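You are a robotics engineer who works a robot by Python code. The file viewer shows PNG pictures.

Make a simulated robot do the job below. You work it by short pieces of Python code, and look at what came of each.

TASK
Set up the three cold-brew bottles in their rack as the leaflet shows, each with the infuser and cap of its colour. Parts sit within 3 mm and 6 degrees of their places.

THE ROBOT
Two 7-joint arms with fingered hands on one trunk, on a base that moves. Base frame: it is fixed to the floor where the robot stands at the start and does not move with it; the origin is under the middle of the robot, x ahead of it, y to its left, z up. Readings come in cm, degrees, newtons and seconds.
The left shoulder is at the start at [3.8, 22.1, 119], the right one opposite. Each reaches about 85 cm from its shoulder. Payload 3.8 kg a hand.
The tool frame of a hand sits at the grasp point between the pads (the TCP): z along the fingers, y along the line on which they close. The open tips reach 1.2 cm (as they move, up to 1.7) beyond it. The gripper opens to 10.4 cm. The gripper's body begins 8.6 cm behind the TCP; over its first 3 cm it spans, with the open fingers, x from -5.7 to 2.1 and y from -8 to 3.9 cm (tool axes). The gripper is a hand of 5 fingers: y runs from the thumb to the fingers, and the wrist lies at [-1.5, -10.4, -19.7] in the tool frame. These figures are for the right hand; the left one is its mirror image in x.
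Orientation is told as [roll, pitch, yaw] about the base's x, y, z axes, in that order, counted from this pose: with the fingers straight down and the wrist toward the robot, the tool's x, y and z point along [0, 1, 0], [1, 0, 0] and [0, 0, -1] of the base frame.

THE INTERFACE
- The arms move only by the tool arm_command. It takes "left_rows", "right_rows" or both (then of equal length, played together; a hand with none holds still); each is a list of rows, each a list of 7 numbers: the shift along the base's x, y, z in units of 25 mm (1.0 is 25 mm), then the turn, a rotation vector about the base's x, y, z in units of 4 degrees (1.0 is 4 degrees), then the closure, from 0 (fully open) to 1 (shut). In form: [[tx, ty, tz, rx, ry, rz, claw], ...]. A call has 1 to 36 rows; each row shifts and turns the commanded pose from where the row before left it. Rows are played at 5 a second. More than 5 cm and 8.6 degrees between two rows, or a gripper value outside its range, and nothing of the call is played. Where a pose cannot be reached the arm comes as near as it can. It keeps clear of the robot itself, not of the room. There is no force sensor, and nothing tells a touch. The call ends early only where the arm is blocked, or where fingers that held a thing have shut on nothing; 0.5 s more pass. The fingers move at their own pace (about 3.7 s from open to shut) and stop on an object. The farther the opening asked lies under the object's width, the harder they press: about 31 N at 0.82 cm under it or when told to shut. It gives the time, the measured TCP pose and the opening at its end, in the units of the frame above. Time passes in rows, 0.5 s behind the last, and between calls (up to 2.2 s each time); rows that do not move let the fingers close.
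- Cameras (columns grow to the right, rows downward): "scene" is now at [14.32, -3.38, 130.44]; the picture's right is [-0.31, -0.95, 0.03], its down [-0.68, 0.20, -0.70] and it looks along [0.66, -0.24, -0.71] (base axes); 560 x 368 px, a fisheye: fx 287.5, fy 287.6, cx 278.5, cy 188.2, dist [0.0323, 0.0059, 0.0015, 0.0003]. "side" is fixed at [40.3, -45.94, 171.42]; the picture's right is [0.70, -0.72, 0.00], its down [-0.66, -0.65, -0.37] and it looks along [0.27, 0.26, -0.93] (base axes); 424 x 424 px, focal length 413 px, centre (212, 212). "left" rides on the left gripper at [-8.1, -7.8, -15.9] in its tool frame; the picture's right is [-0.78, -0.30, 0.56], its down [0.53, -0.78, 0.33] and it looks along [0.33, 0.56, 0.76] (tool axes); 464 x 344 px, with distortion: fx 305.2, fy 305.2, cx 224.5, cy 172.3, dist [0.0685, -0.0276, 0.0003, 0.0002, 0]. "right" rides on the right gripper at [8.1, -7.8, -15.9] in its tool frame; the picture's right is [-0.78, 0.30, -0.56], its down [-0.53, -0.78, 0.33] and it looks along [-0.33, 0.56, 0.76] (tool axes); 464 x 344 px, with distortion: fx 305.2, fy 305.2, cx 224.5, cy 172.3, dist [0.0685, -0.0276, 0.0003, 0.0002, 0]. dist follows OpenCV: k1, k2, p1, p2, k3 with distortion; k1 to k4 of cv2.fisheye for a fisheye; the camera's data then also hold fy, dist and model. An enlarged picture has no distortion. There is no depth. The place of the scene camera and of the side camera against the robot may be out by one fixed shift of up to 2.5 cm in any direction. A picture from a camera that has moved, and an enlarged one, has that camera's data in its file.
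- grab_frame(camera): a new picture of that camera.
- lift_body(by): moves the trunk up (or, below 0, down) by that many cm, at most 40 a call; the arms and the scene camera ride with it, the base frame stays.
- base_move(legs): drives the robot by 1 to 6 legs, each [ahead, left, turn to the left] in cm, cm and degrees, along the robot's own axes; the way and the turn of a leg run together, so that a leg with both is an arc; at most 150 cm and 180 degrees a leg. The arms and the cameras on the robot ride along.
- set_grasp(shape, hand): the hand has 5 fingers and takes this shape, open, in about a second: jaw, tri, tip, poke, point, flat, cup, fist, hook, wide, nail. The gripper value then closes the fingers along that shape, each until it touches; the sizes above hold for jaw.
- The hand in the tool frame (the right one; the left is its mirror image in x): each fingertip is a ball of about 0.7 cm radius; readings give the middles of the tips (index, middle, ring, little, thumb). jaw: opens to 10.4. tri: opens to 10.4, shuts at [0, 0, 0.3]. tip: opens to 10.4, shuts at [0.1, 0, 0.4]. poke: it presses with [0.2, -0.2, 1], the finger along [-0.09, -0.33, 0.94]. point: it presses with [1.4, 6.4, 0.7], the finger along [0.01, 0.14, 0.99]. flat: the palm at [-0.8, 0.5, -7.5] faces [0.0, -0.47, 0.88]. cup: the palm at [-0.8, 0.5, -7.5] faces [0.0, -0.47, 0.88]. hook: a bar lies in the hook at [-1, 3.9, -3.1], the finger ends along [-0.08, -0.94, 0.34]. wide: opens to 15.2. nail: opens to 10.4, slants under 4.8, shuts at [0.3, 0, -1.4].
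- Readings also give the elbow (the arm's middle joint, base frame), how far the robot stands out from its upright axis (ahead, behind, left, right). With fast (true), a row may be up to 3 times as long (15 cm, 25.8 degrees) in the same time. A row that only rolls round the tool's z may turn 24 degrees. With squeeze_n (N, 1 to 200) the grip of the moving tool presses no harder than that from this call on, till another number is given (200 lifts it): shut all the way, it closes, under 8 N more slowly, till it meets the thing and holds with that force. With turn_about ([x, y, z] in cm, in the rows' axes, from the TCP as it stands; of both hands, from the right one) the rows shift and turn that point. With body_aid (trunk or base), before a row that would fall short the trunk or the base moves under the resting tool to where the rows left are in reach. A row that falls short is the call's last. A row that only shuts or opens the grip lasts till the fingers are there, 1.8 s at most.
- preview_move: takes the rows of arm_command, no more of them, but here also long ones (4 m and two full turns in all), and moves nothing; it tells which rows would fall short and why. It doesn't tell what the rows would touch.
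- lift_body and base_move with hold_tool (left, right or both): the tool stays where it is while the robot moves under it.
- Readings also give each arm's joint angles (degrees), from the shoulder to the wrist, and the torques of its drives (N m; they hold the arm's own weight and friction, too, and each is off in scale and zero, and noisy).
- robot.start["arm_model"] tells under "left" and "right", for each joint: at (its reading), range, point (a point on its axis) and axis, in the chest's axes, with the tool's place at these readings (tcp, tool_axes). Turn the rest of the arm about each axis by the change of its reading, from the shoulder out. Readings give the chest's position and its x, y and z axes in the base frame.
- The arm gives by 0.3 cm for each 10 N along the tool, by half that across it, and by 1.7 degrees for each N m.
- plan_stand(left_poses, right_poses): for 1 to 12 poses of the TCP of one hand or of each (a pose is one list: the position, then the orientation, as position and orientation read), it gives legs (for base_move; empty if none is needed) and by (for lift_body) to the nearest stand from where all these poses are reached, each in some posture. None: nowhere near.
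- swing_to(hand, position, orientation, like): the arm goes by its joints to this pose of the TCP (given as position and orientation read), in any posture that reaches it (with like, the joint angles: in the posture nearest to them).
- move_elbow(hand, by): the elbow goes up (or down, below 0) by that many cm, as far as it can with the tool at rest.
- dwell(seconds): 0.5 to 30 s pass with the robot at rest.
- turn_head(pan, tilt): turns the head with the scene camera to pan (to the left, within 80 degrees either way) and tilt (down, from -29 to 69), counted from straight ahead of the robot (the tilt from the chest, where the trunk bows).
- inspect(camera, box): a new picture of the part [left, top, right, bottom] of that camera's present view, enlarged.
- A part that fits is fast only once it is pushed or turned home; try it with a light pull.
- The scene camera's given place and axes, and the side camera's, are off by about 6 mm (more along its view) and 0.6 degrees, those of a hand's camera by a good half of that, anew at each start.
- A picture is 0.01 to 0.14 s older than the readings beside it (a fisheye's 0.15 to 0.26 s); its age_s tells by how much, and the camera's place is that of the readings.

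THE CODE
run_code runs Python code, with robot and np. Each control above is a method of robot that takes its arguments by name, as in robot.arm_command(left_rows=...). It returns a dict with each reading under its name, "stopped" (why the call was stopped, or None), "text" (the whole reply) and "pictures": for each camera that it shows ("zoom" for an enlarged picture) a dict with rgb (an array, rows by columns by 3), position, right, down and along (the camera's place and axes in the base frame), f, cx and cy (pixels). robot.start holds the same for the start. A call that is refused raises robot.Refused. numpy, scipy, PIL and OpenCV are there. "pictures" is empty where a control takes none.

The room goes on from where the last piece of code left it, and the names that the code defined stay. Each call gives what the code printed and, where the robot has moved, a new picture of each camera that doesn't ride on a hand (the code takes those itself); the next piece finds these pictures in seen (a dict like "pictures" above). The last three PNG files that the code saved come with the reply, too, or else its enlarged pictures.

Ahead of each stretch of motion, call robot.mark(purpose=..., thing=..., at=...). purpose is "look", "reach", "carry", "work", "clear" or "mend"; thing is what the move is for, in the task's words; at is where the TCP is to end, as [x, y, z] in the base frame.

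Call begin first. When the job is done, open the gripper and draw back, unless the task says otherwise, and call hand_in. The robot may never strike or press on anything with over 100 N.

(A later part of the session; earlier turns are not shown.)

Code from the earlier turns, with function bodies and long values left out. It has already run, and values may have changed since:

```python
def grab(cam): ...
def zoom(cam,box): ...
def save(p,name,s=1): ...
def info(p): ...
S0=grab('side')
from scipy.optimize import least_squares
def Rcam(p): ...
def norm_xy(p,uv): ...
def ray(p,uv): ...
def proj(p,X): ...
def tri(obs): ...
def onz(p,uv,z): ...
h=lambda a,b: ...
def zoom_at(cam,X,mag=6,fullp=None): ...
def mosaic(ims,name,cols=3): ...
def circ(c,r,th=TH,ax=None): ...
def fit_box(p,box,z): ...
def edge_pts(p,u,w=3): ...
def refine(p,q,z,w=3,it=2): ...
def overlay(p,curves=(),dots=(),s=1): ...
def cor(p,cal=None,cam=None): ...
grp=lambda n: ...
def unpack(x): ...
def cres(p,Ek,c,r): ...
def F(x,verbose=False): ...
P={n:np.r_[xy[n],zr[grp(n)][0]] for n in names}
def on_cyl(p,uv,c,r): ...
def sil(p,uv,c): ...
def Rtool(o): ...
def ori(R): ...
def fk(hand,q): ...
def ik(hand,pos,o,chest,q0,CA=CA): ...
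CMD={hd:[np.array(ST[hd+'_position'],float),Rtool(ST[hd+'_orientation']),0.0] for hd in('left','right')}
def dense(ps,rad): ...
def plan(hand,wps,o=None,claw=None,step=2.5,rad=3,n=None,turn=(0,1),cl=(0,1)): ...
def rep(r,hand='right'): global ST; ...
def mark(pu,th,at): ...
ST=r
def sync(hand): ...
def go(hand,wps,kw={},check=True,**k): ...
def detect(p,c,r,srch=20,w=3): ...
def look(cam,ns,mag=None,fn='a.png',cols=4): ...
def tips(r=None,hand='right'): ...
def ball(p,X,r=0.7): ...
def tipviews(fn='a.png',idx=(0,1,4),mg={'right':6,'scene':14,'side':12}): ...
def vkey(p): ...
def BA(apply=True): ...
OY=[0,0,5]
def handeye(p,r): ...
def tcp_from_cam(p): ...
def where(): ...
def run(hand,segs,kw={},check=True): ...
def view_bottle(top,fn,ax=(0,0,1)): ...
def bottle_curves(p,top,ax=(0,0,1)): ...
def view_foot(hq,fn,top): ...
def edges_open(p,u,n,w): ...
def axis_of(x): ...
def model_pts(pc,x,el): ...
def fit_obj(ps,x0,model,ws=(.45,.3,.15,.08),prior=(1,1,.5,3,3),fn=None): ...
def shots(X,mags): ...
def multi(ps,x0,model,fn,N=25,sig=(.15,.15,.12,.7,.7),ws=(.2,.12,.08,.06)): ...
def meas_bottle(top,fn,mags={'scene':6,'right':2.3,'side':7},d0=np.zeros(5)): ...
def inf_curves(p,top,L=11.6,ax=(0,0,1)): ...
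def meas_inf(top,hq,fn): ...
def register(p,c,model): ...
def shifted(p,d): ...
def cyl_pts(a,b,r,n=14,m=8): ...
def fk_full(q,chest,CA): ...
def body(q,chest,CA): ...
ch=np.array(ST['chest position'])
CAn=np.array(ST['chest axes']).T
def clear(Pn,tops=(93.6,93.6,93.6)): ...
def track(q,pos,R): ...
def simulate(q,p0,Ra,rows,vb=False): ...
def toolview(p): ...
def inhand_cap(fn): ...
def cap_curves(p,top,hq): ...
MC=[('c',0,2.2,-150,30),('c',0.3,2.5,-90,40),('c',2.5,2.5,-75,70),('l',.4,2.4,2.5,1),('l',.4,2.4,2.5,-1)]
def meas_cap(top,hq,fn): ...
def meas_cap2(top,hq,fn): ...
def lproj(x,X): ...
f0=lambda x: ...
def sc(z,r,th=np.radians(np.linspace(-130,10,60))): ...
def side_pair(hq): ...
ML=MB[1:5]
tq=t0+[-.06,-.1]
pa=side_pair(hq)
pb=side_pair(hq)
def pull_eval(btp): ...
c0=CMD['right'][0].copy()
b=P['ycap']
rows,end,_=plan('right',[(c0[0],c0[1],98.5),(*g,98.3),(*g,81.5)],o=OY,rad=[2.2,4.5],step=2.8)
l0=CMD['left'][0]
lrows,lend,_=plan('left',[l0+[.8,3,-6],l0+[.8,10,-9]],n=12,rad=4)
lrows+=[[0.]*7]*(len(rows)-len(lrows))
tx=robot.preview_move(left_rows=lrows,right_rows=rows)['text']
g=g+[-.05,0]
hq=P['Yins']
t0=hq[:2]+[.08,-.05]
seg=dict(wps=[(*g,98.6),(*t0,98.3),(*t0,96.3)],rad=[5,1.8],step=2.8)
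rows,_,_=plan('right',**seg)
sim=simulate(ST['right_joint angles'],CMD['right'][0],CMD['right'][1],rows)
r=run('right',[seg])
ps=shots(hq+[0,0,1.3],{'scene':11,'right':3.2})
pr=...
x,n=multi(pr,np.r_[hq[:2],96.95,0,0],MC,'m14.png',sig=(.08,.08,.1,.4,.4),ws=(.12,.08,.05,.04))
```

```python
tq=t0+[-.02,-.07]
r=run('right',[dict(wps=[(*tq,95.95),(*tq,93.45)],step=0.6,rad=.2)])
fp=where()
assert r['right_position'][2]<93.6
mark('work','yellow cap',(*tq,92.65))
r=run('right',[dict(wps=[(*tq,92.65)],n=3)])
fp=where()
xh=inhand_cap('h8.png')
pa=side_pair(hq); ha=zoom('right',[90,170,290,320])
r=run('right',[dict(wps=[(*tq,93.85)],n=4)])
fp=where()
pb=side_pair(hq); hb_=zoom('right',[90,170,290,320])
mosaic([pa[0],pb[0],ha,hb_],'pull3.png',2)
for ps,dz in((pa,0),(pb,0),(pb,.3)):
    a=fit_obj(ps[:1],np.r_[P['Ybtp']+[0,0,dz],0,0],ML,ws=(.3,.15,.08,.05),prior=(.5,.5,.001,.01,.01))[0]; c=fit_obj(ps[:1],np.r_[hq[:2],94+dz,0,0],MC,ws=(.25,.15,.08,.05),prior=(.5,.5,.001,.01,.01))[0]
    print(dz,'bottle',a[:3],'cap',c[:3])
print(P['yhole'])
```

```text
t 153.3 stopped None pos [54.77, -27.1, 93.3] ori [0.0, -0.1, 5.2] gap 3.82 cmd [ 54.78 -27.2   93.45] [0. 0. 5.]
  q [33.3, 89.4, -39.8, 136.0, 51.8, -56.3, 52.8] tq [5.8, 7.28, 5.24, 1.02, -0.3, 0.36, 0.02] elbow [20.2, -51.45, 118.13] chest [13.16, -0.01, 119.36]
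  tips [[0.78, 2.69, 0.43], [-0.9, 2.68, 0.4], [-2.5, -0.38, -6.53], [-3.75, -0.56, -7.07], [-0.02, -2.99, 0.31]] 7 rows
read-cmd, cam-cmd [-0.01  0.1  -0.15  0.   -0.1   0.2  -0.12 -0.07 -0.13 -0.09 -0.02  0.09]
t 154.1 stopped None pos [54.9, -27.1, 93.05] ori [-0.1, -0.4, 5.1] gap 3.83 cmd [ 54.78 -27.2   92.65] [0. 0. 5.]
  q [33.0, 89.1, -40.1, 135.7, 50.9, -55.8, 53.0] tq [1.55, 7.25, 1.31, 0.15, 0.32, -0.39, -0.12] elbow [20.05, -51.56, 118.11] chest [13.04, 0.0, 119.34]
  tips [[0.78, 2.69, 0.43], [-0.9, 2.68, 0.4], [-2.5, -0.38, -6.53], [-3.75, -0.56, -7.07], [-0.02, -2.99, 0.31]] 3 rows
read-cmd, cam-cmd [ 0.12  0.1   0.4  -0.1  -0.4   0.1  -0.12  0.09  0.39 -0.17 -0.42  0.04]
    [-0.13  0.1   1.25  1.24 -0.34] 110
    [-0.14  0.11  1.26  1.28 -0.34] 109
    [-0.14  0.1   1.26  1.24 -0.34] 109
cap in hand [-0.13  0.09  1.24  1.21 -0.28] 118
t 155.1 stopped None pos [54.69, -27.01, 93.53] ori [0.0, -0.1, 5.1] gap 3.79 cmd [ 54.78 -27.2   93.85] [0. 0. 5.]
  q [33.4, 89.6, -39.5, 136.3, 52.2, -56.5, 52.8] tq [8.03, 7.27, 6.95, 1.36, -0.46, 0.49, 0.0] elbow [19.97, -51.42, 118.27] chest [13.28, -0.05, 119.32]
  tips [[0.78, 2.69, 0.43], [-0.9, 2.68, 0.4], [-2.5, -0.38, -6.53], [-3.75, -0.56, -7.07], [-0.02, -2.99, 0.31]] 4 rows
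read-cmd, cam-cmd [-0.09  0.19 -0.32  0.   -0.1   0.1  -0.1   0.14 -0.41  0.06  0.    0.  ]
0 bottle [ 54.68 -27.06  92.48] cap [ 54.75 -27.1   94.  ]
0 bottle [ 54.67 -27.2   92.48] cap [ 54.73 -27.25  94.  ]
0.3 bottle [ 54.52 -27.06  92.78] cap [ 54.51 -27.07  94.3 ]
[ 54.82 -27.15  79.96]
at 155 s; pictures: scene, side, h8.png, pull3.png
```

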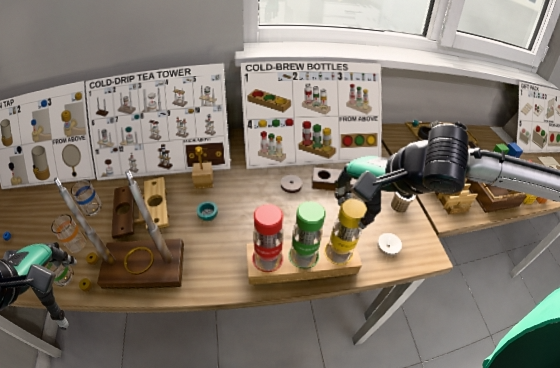

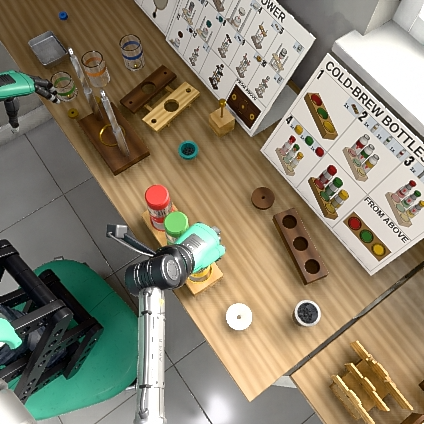

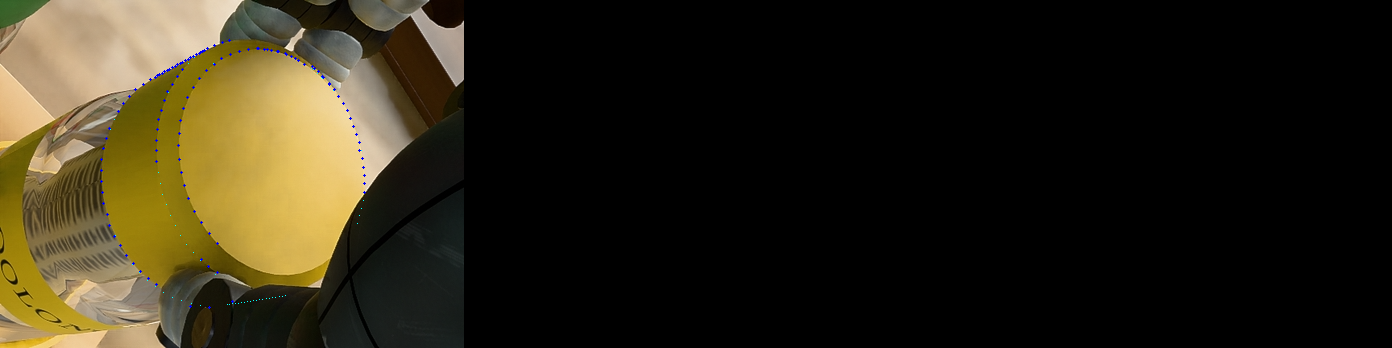

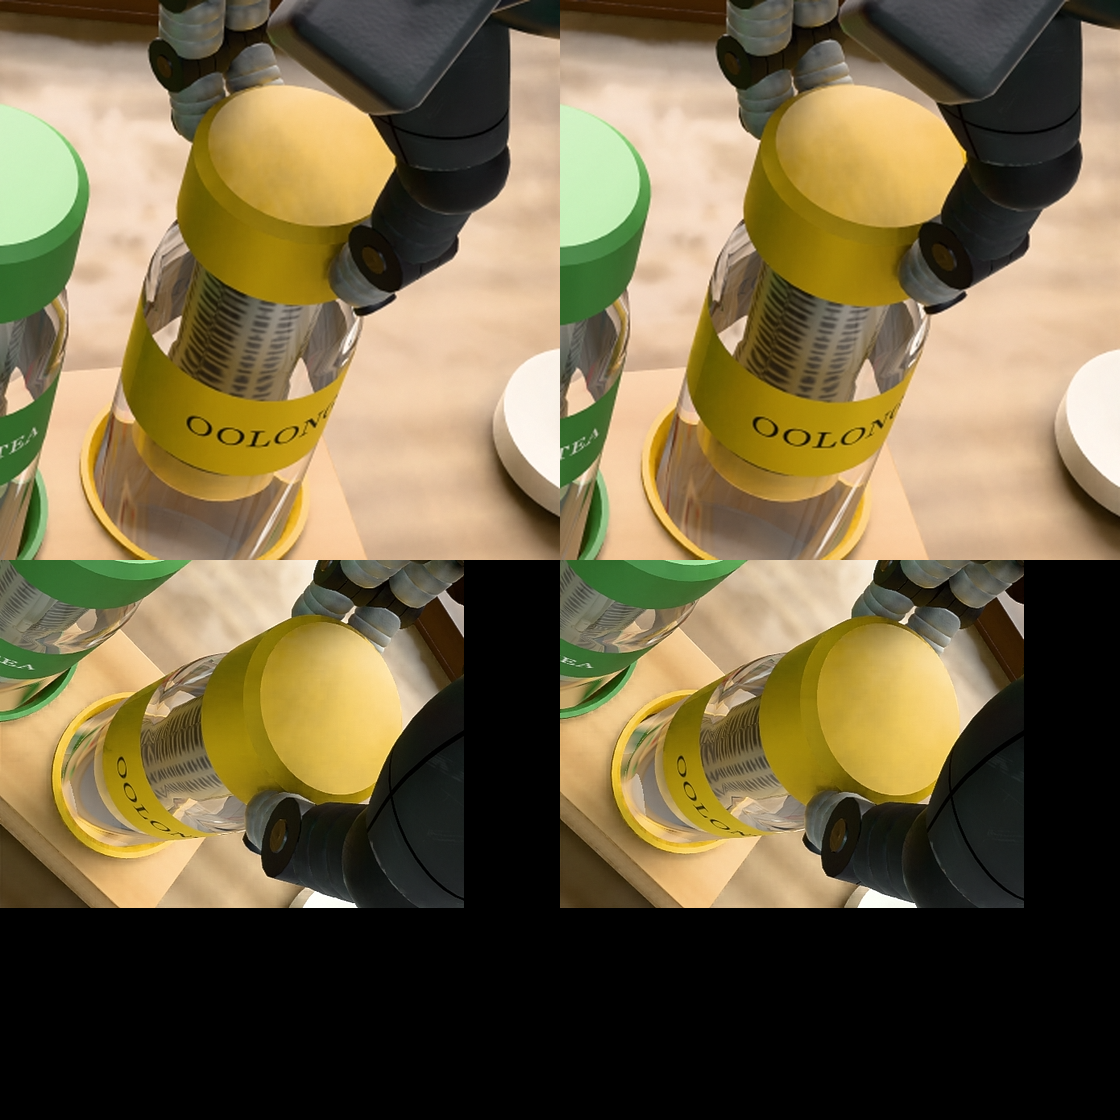

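```python
ps=shots(P['yhole']+[0,0,3.5],{'scene':9,'right':4,'side':10})
pr=[shifted(p,register(p,P['yhole'],[('c',0,3.25,-90,0),('c',0,3.25,0,90)])) for p in ps]
MB2=[('c',4.7,2.75,-85,85),('c',8.02,2.75,-75,75),('l',4.9,7.9,2.75,1),('l',4.9,7.9,2.75,-1),('l',8.3,13,2.72,1),('l',8.3,13,2.72,-1)]
x,n=multi(pr,np.r_[54.55,-27.08,92.73,0,0],MB2,'m15.png',sig=(.08,.08,.1,.4,.4),ws=(.12,.08,.05,.04)); print(x,n,[x[:3]-d*axis_of(x)-P['yhole'] for d in(6.4,11,15.4)])
```

```text
reg scene [-0.04  0.01 -0.  ] 63
  reg right [-0.    0.06  0.  ] 64
  reg side [-0.    0.01  0.  ] 54
    [ 54.77 -27.23  92.54   0.61  -0.6 ] 223
    [ 54.77 -27.24  92.54   0.56  -0.64] 221
    [ 54.76 -27.23  92.55   0.53  -0.62] 219
[ 54.78 -27.24  92.54   0.72  -0.68] 274 [array([-0.11, -0.02,  6.18]), array([-0.17,  0.04,  1.58]), array([-0.23,  0.09, -2.82])]
at 155 s; pictures: m15.png
```

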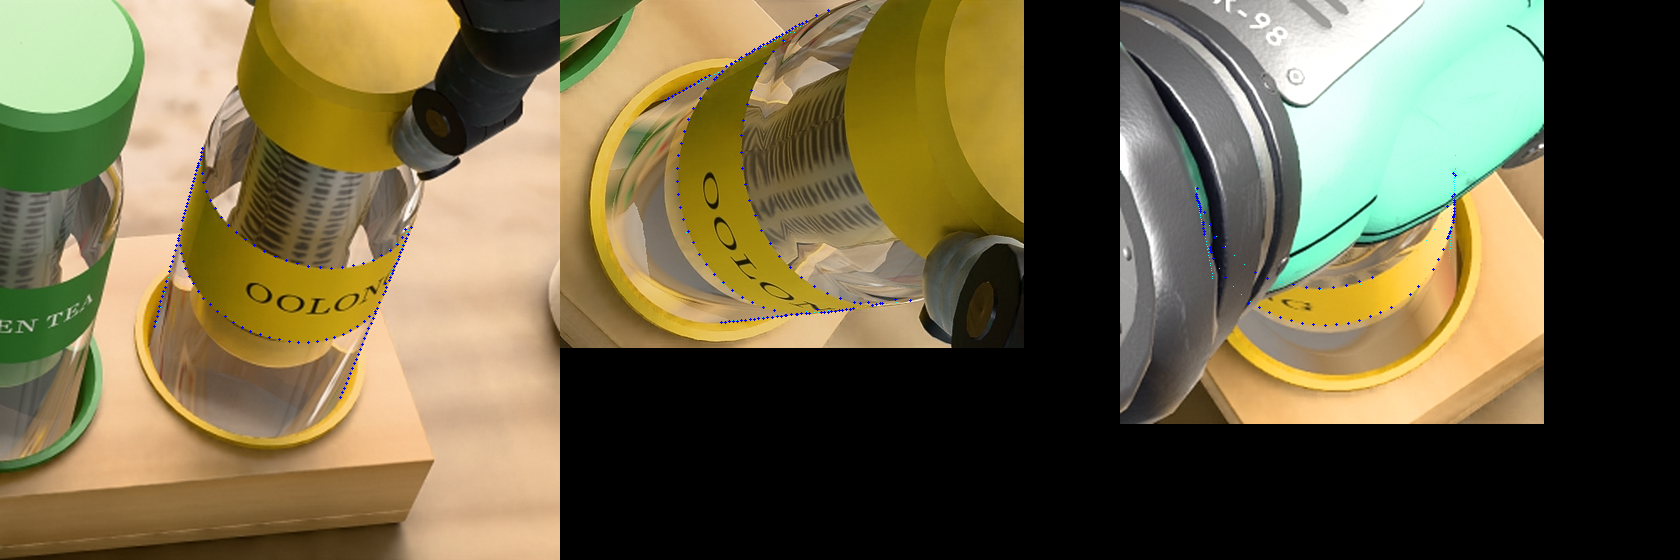

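```python
tq=tq+[.15,0]
mark('work','yellow cap',(*tq,94.15))
r=run('right',[dict(wps=[(*tq,94.15)],n=2)])
fp=where()
ps=shots(P['yhole']+[0,0,3.5],{'scene':9,'right':4,'side':10})
pr=[shifted(p,register(p,P['yhole'],[('c',0,3.25,-90,0),('c',0,3.25,0,90)])) for p in ps]
x,n=multi(pr,np.r_[54.85,-27.15,92.8,0,0],MB2,'m16.png',sig=(.08,.08,.15,.4,.4),ws=(.12,.08,.05,.04)); print(x,n,[x[:3]-d*axis_of(x)-P['yhole'] for d in(6.4,11,15.4)])
```

```text
t 155.8 stopped None pos [54.86, -27.05, 93.84] ori [0.0, 0.0, 5.1] gap 3.79 cmd [ 54.93 -27.2   94.15] [0. 0. 5.]
  q [33.9, 89.2, -39.1, 135.9, 53.2, -57.1, 52.0] tq [8.04, 7.28, 7.21, 1.24, -0.55, 0.57, 0.03] elbow [20.28, -51.21, 118.17] chest [13.26, -0.05, 119.33]
  tips [[0.78, 2.69, 0.43], [-0.9, 2.68, 0.4], [-2.5, -0.38, -6.53], [-3.75, -0.56, -7.07], [-0.02, -2.99, 0.31]] 2 rows
read-cmd, cam-cmd [-0.07  0.15 -0.31  0.    0.    0.1  -0.08  0.07 -0.33  0.03  0.01  0.17]
  reg scene [-0.04  0.03 -0.  ] 61
  reg right [-0.05  0.01  0.  ] 65
  reg side [-0.    0.01  0.  ] 56
    [ 54.94 -27.19  93.08   1.11  -0.73] 239
    [ 54.95 -27.19  93.08   1.14  -0.77] 239
    [ 54.94 -27.19  93.08   1.12  -0.75] 238
[ 54.95 -27.2   93.08   1.14  -0.8 ] 274 [array([0.  , 0.04, 6.72]), array([-0.09,  0.11,  2.12]), array([-0.18,  0.17, -2.28])]
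at 156 s; pictures: scene, side, m16.png
```

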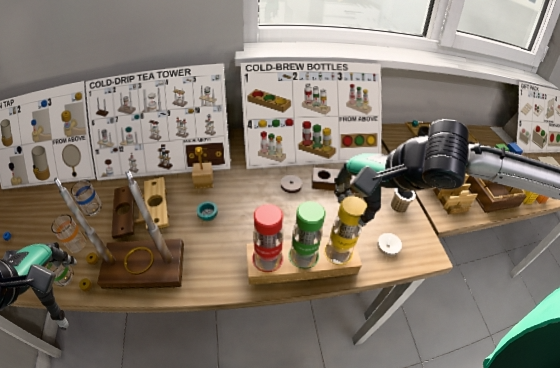

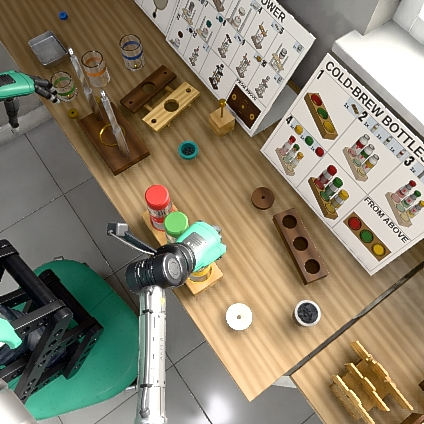

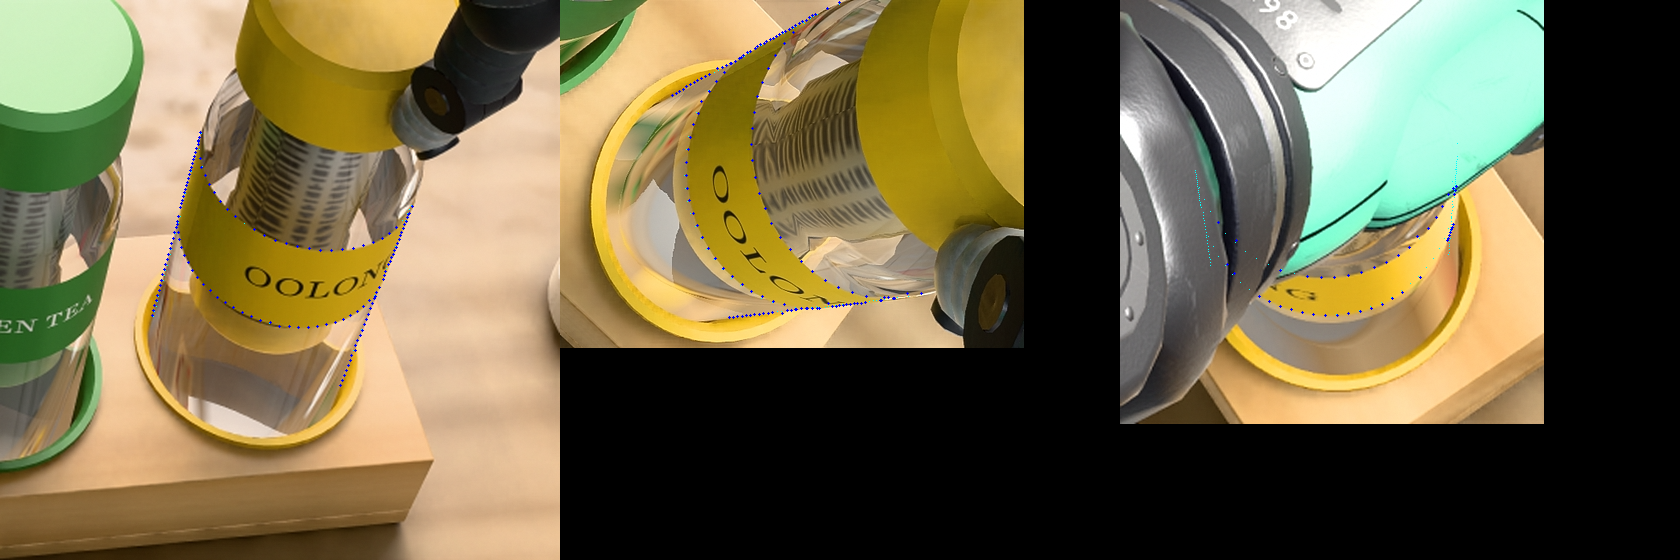

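```python
tq=tq+[.03,-.05]
mark('carry','yellow cap',(*tq,93.3))
r=run('right',[dict(wps=[(*tq,93.3)],n=4)])
c0=CMD['right'][0].copy()
mark('clear','yellow cap',(50,-44,101))
r=run('right',[(0.35,1),dict(wps=[(c0[0],c0[1],100),(50,-44,101)],claw=0,cl=(.2,1),rad=3.5,step=2.8)])
P['Ytop']=np.r_[P['yhole'][:2],94.0]
res={}
for cam,fn in(('side','f1.png'),('scene','f2.png')):
    for o in look(cam,['Rtop','Gtop','Ytop'],fn=fn,cols=4): res.setdefault(o['n'],[]).append(o)
for n,hn in(('Rtop','rhole'),('Gtop','ghole'),('Ytop','yhole')):
    s=least_squares(lambda c:np.concatenate([cres(cor(o['p']),o['E'],c,2.2) for o in res[n]]),P[n],loss='cauchy'); print(n,s.x,'off hole',s.x[:2]-P[hn][:2])
    p=shots(P[hn],{'side':10})[0]; register(p,P[hn],[('c',0,3.25,-90,0),('c',0,3.25,0,90)])
ps=shots(P['ghole']+[0,0,7],{'scene':4,'side':3.2}); S1=grab('side')
d=np.clip(np.abs(S1['rgb'].astype(float)/S1['rgb'].mean()-S0['rgb'].astype(float)/S0['rgb'].mean())*250,0,255).astype(np.uint8)
mosaic(ps+[d],'f3.png')
```

```text
t 157.2 stopped None pos [54.81, -27.09, 93.19] ori [0.0, -0.1, 5.1] gap 3.75 cmd [ 54.96 -27.25  93.3 ] [0. 0. 5.]
  q [33.1, 89.3, -39.8, 135.8, 51.6, -56.2, 52.7] tq [5.45, 8.21, 4.97, 1.06, -0.28, 0.19, -0.07] elbow [20.35, -51.32, 117.93] chest [13.24, -0.02, 119.33]
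  tips [[0.94, 2.71, 0.37], [-0.78, 2.72, 0.41], [-2.5, -0.38, -6.53], [-3.75, -0.56, -7.07], [-0.02, -2.99, 0.31]] 4 rows
t 161.3 stopped None pos [49.88, -43.83, 100.81] ori [0.0, 0.0, 5.1] gap 10.14 cmd [ 50. -44. 101.] [0. 0. 5.]
  q [51.9, 123.9, -57.7, 127.3, 102.2, -34.9, 4.5] tq [2.34, 7.36, 6.41, -1.86, -0.1, 0.73, 0.08] elbow [7.97, -47.71, 129.66] chest [13.25, -0.04, 119.33]
  tips [[0.89, 5.83, 0.29], [-0.81, 5.88, 0.38], [-2.41, -0.65, -5.59], [-3.67, -0.82, -6.22], [0.09, -6.03, -0.02]] 13 rows
side Rtop seen [ 57.85 -12.32   2.2 ] diff [-0.07 -0.12  0.  ] 86
side Gtop seen [ 56.39 -19.58   2.2 ] diff [-0.03  0.1   0.  ] 88
side Ytop seen [ 54.78 -27.05   2.2 ] diff [-0.04  0.1   0.  ] 82
scene Rtop seen [ 57.88 -12.36   2.21] diff [-0.04 -0.16  0.01] 75
scene Gtop seen [ 56.42 -19.63   2.21] diff [0.   0.05 0.01] 79
scene Ytop seen [ 54.81 -27.11   2.21] diff [-0.01  0.04  0.01] 77
Rtop [ 57.84 -12.35  94.05] off hole [-0.04 -0.09]
  reg side [-0.01 -0.05  0.  ] 32
Gtop [ 56.38 -19.6   94.06] off hole [0.03 0.1 ]
  reg side [ 0.    0.01 -0.  ] 35
Ytop [ 54.77 -27.07  94.06] off hole [-0.05  0.08]
  reg side [-0.    0.01  0.  ] 62
at 161 s; pictures: scene, side, f1.png, f3.png
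```

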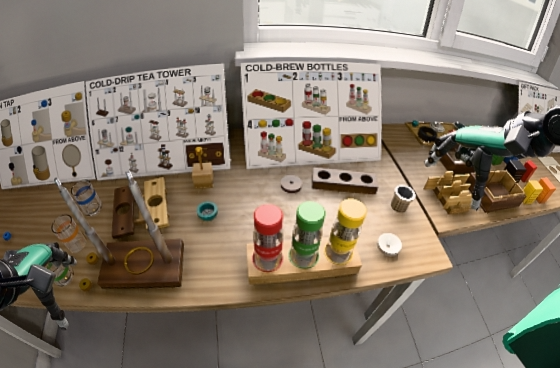

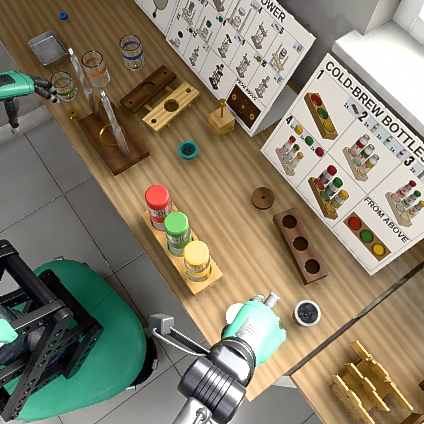

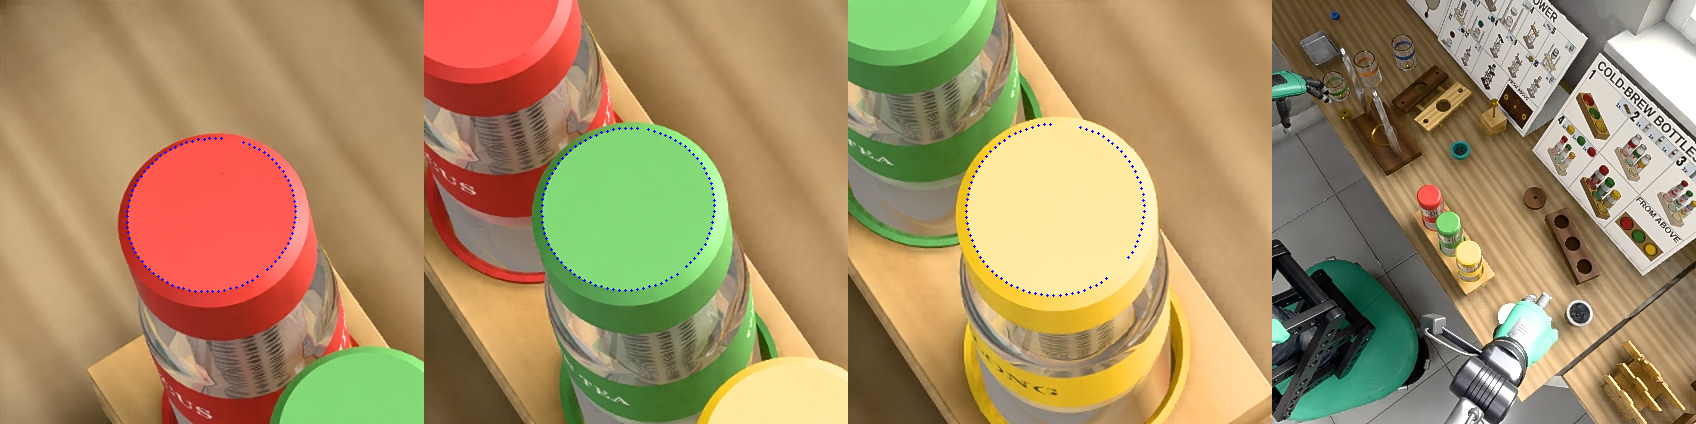

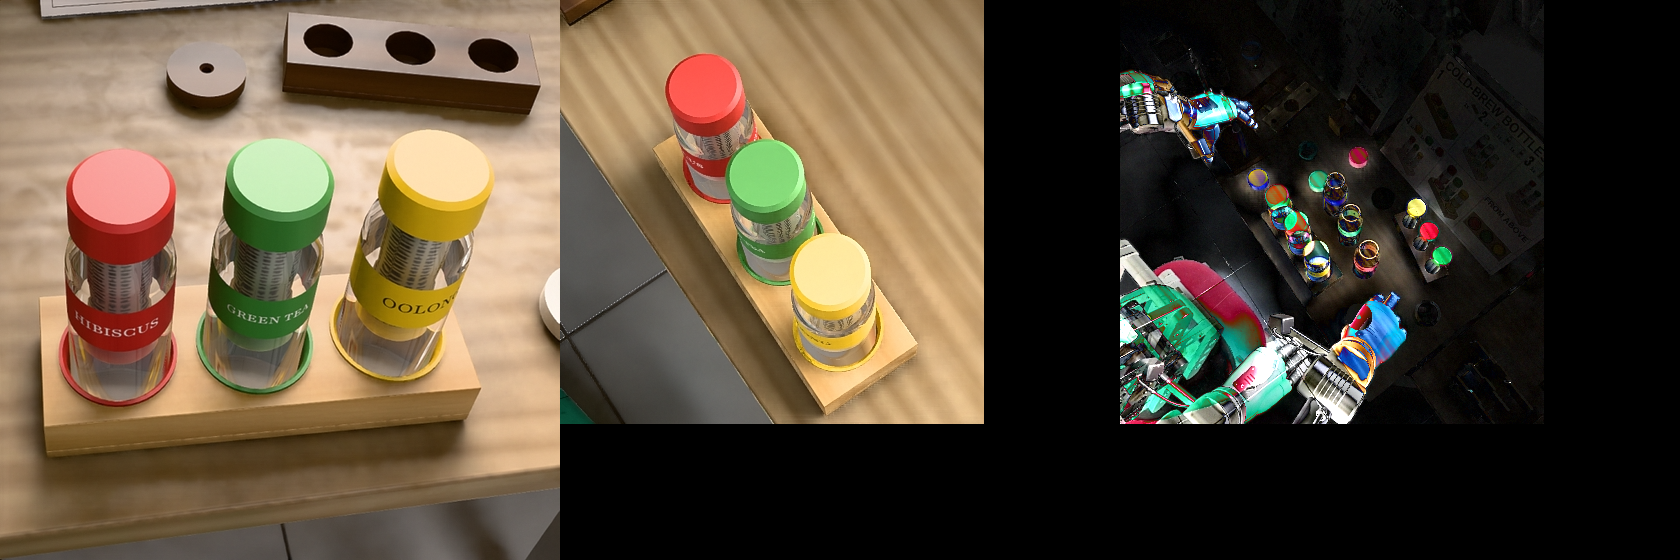

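Request:
hand_in()

```text
Handed in.
```

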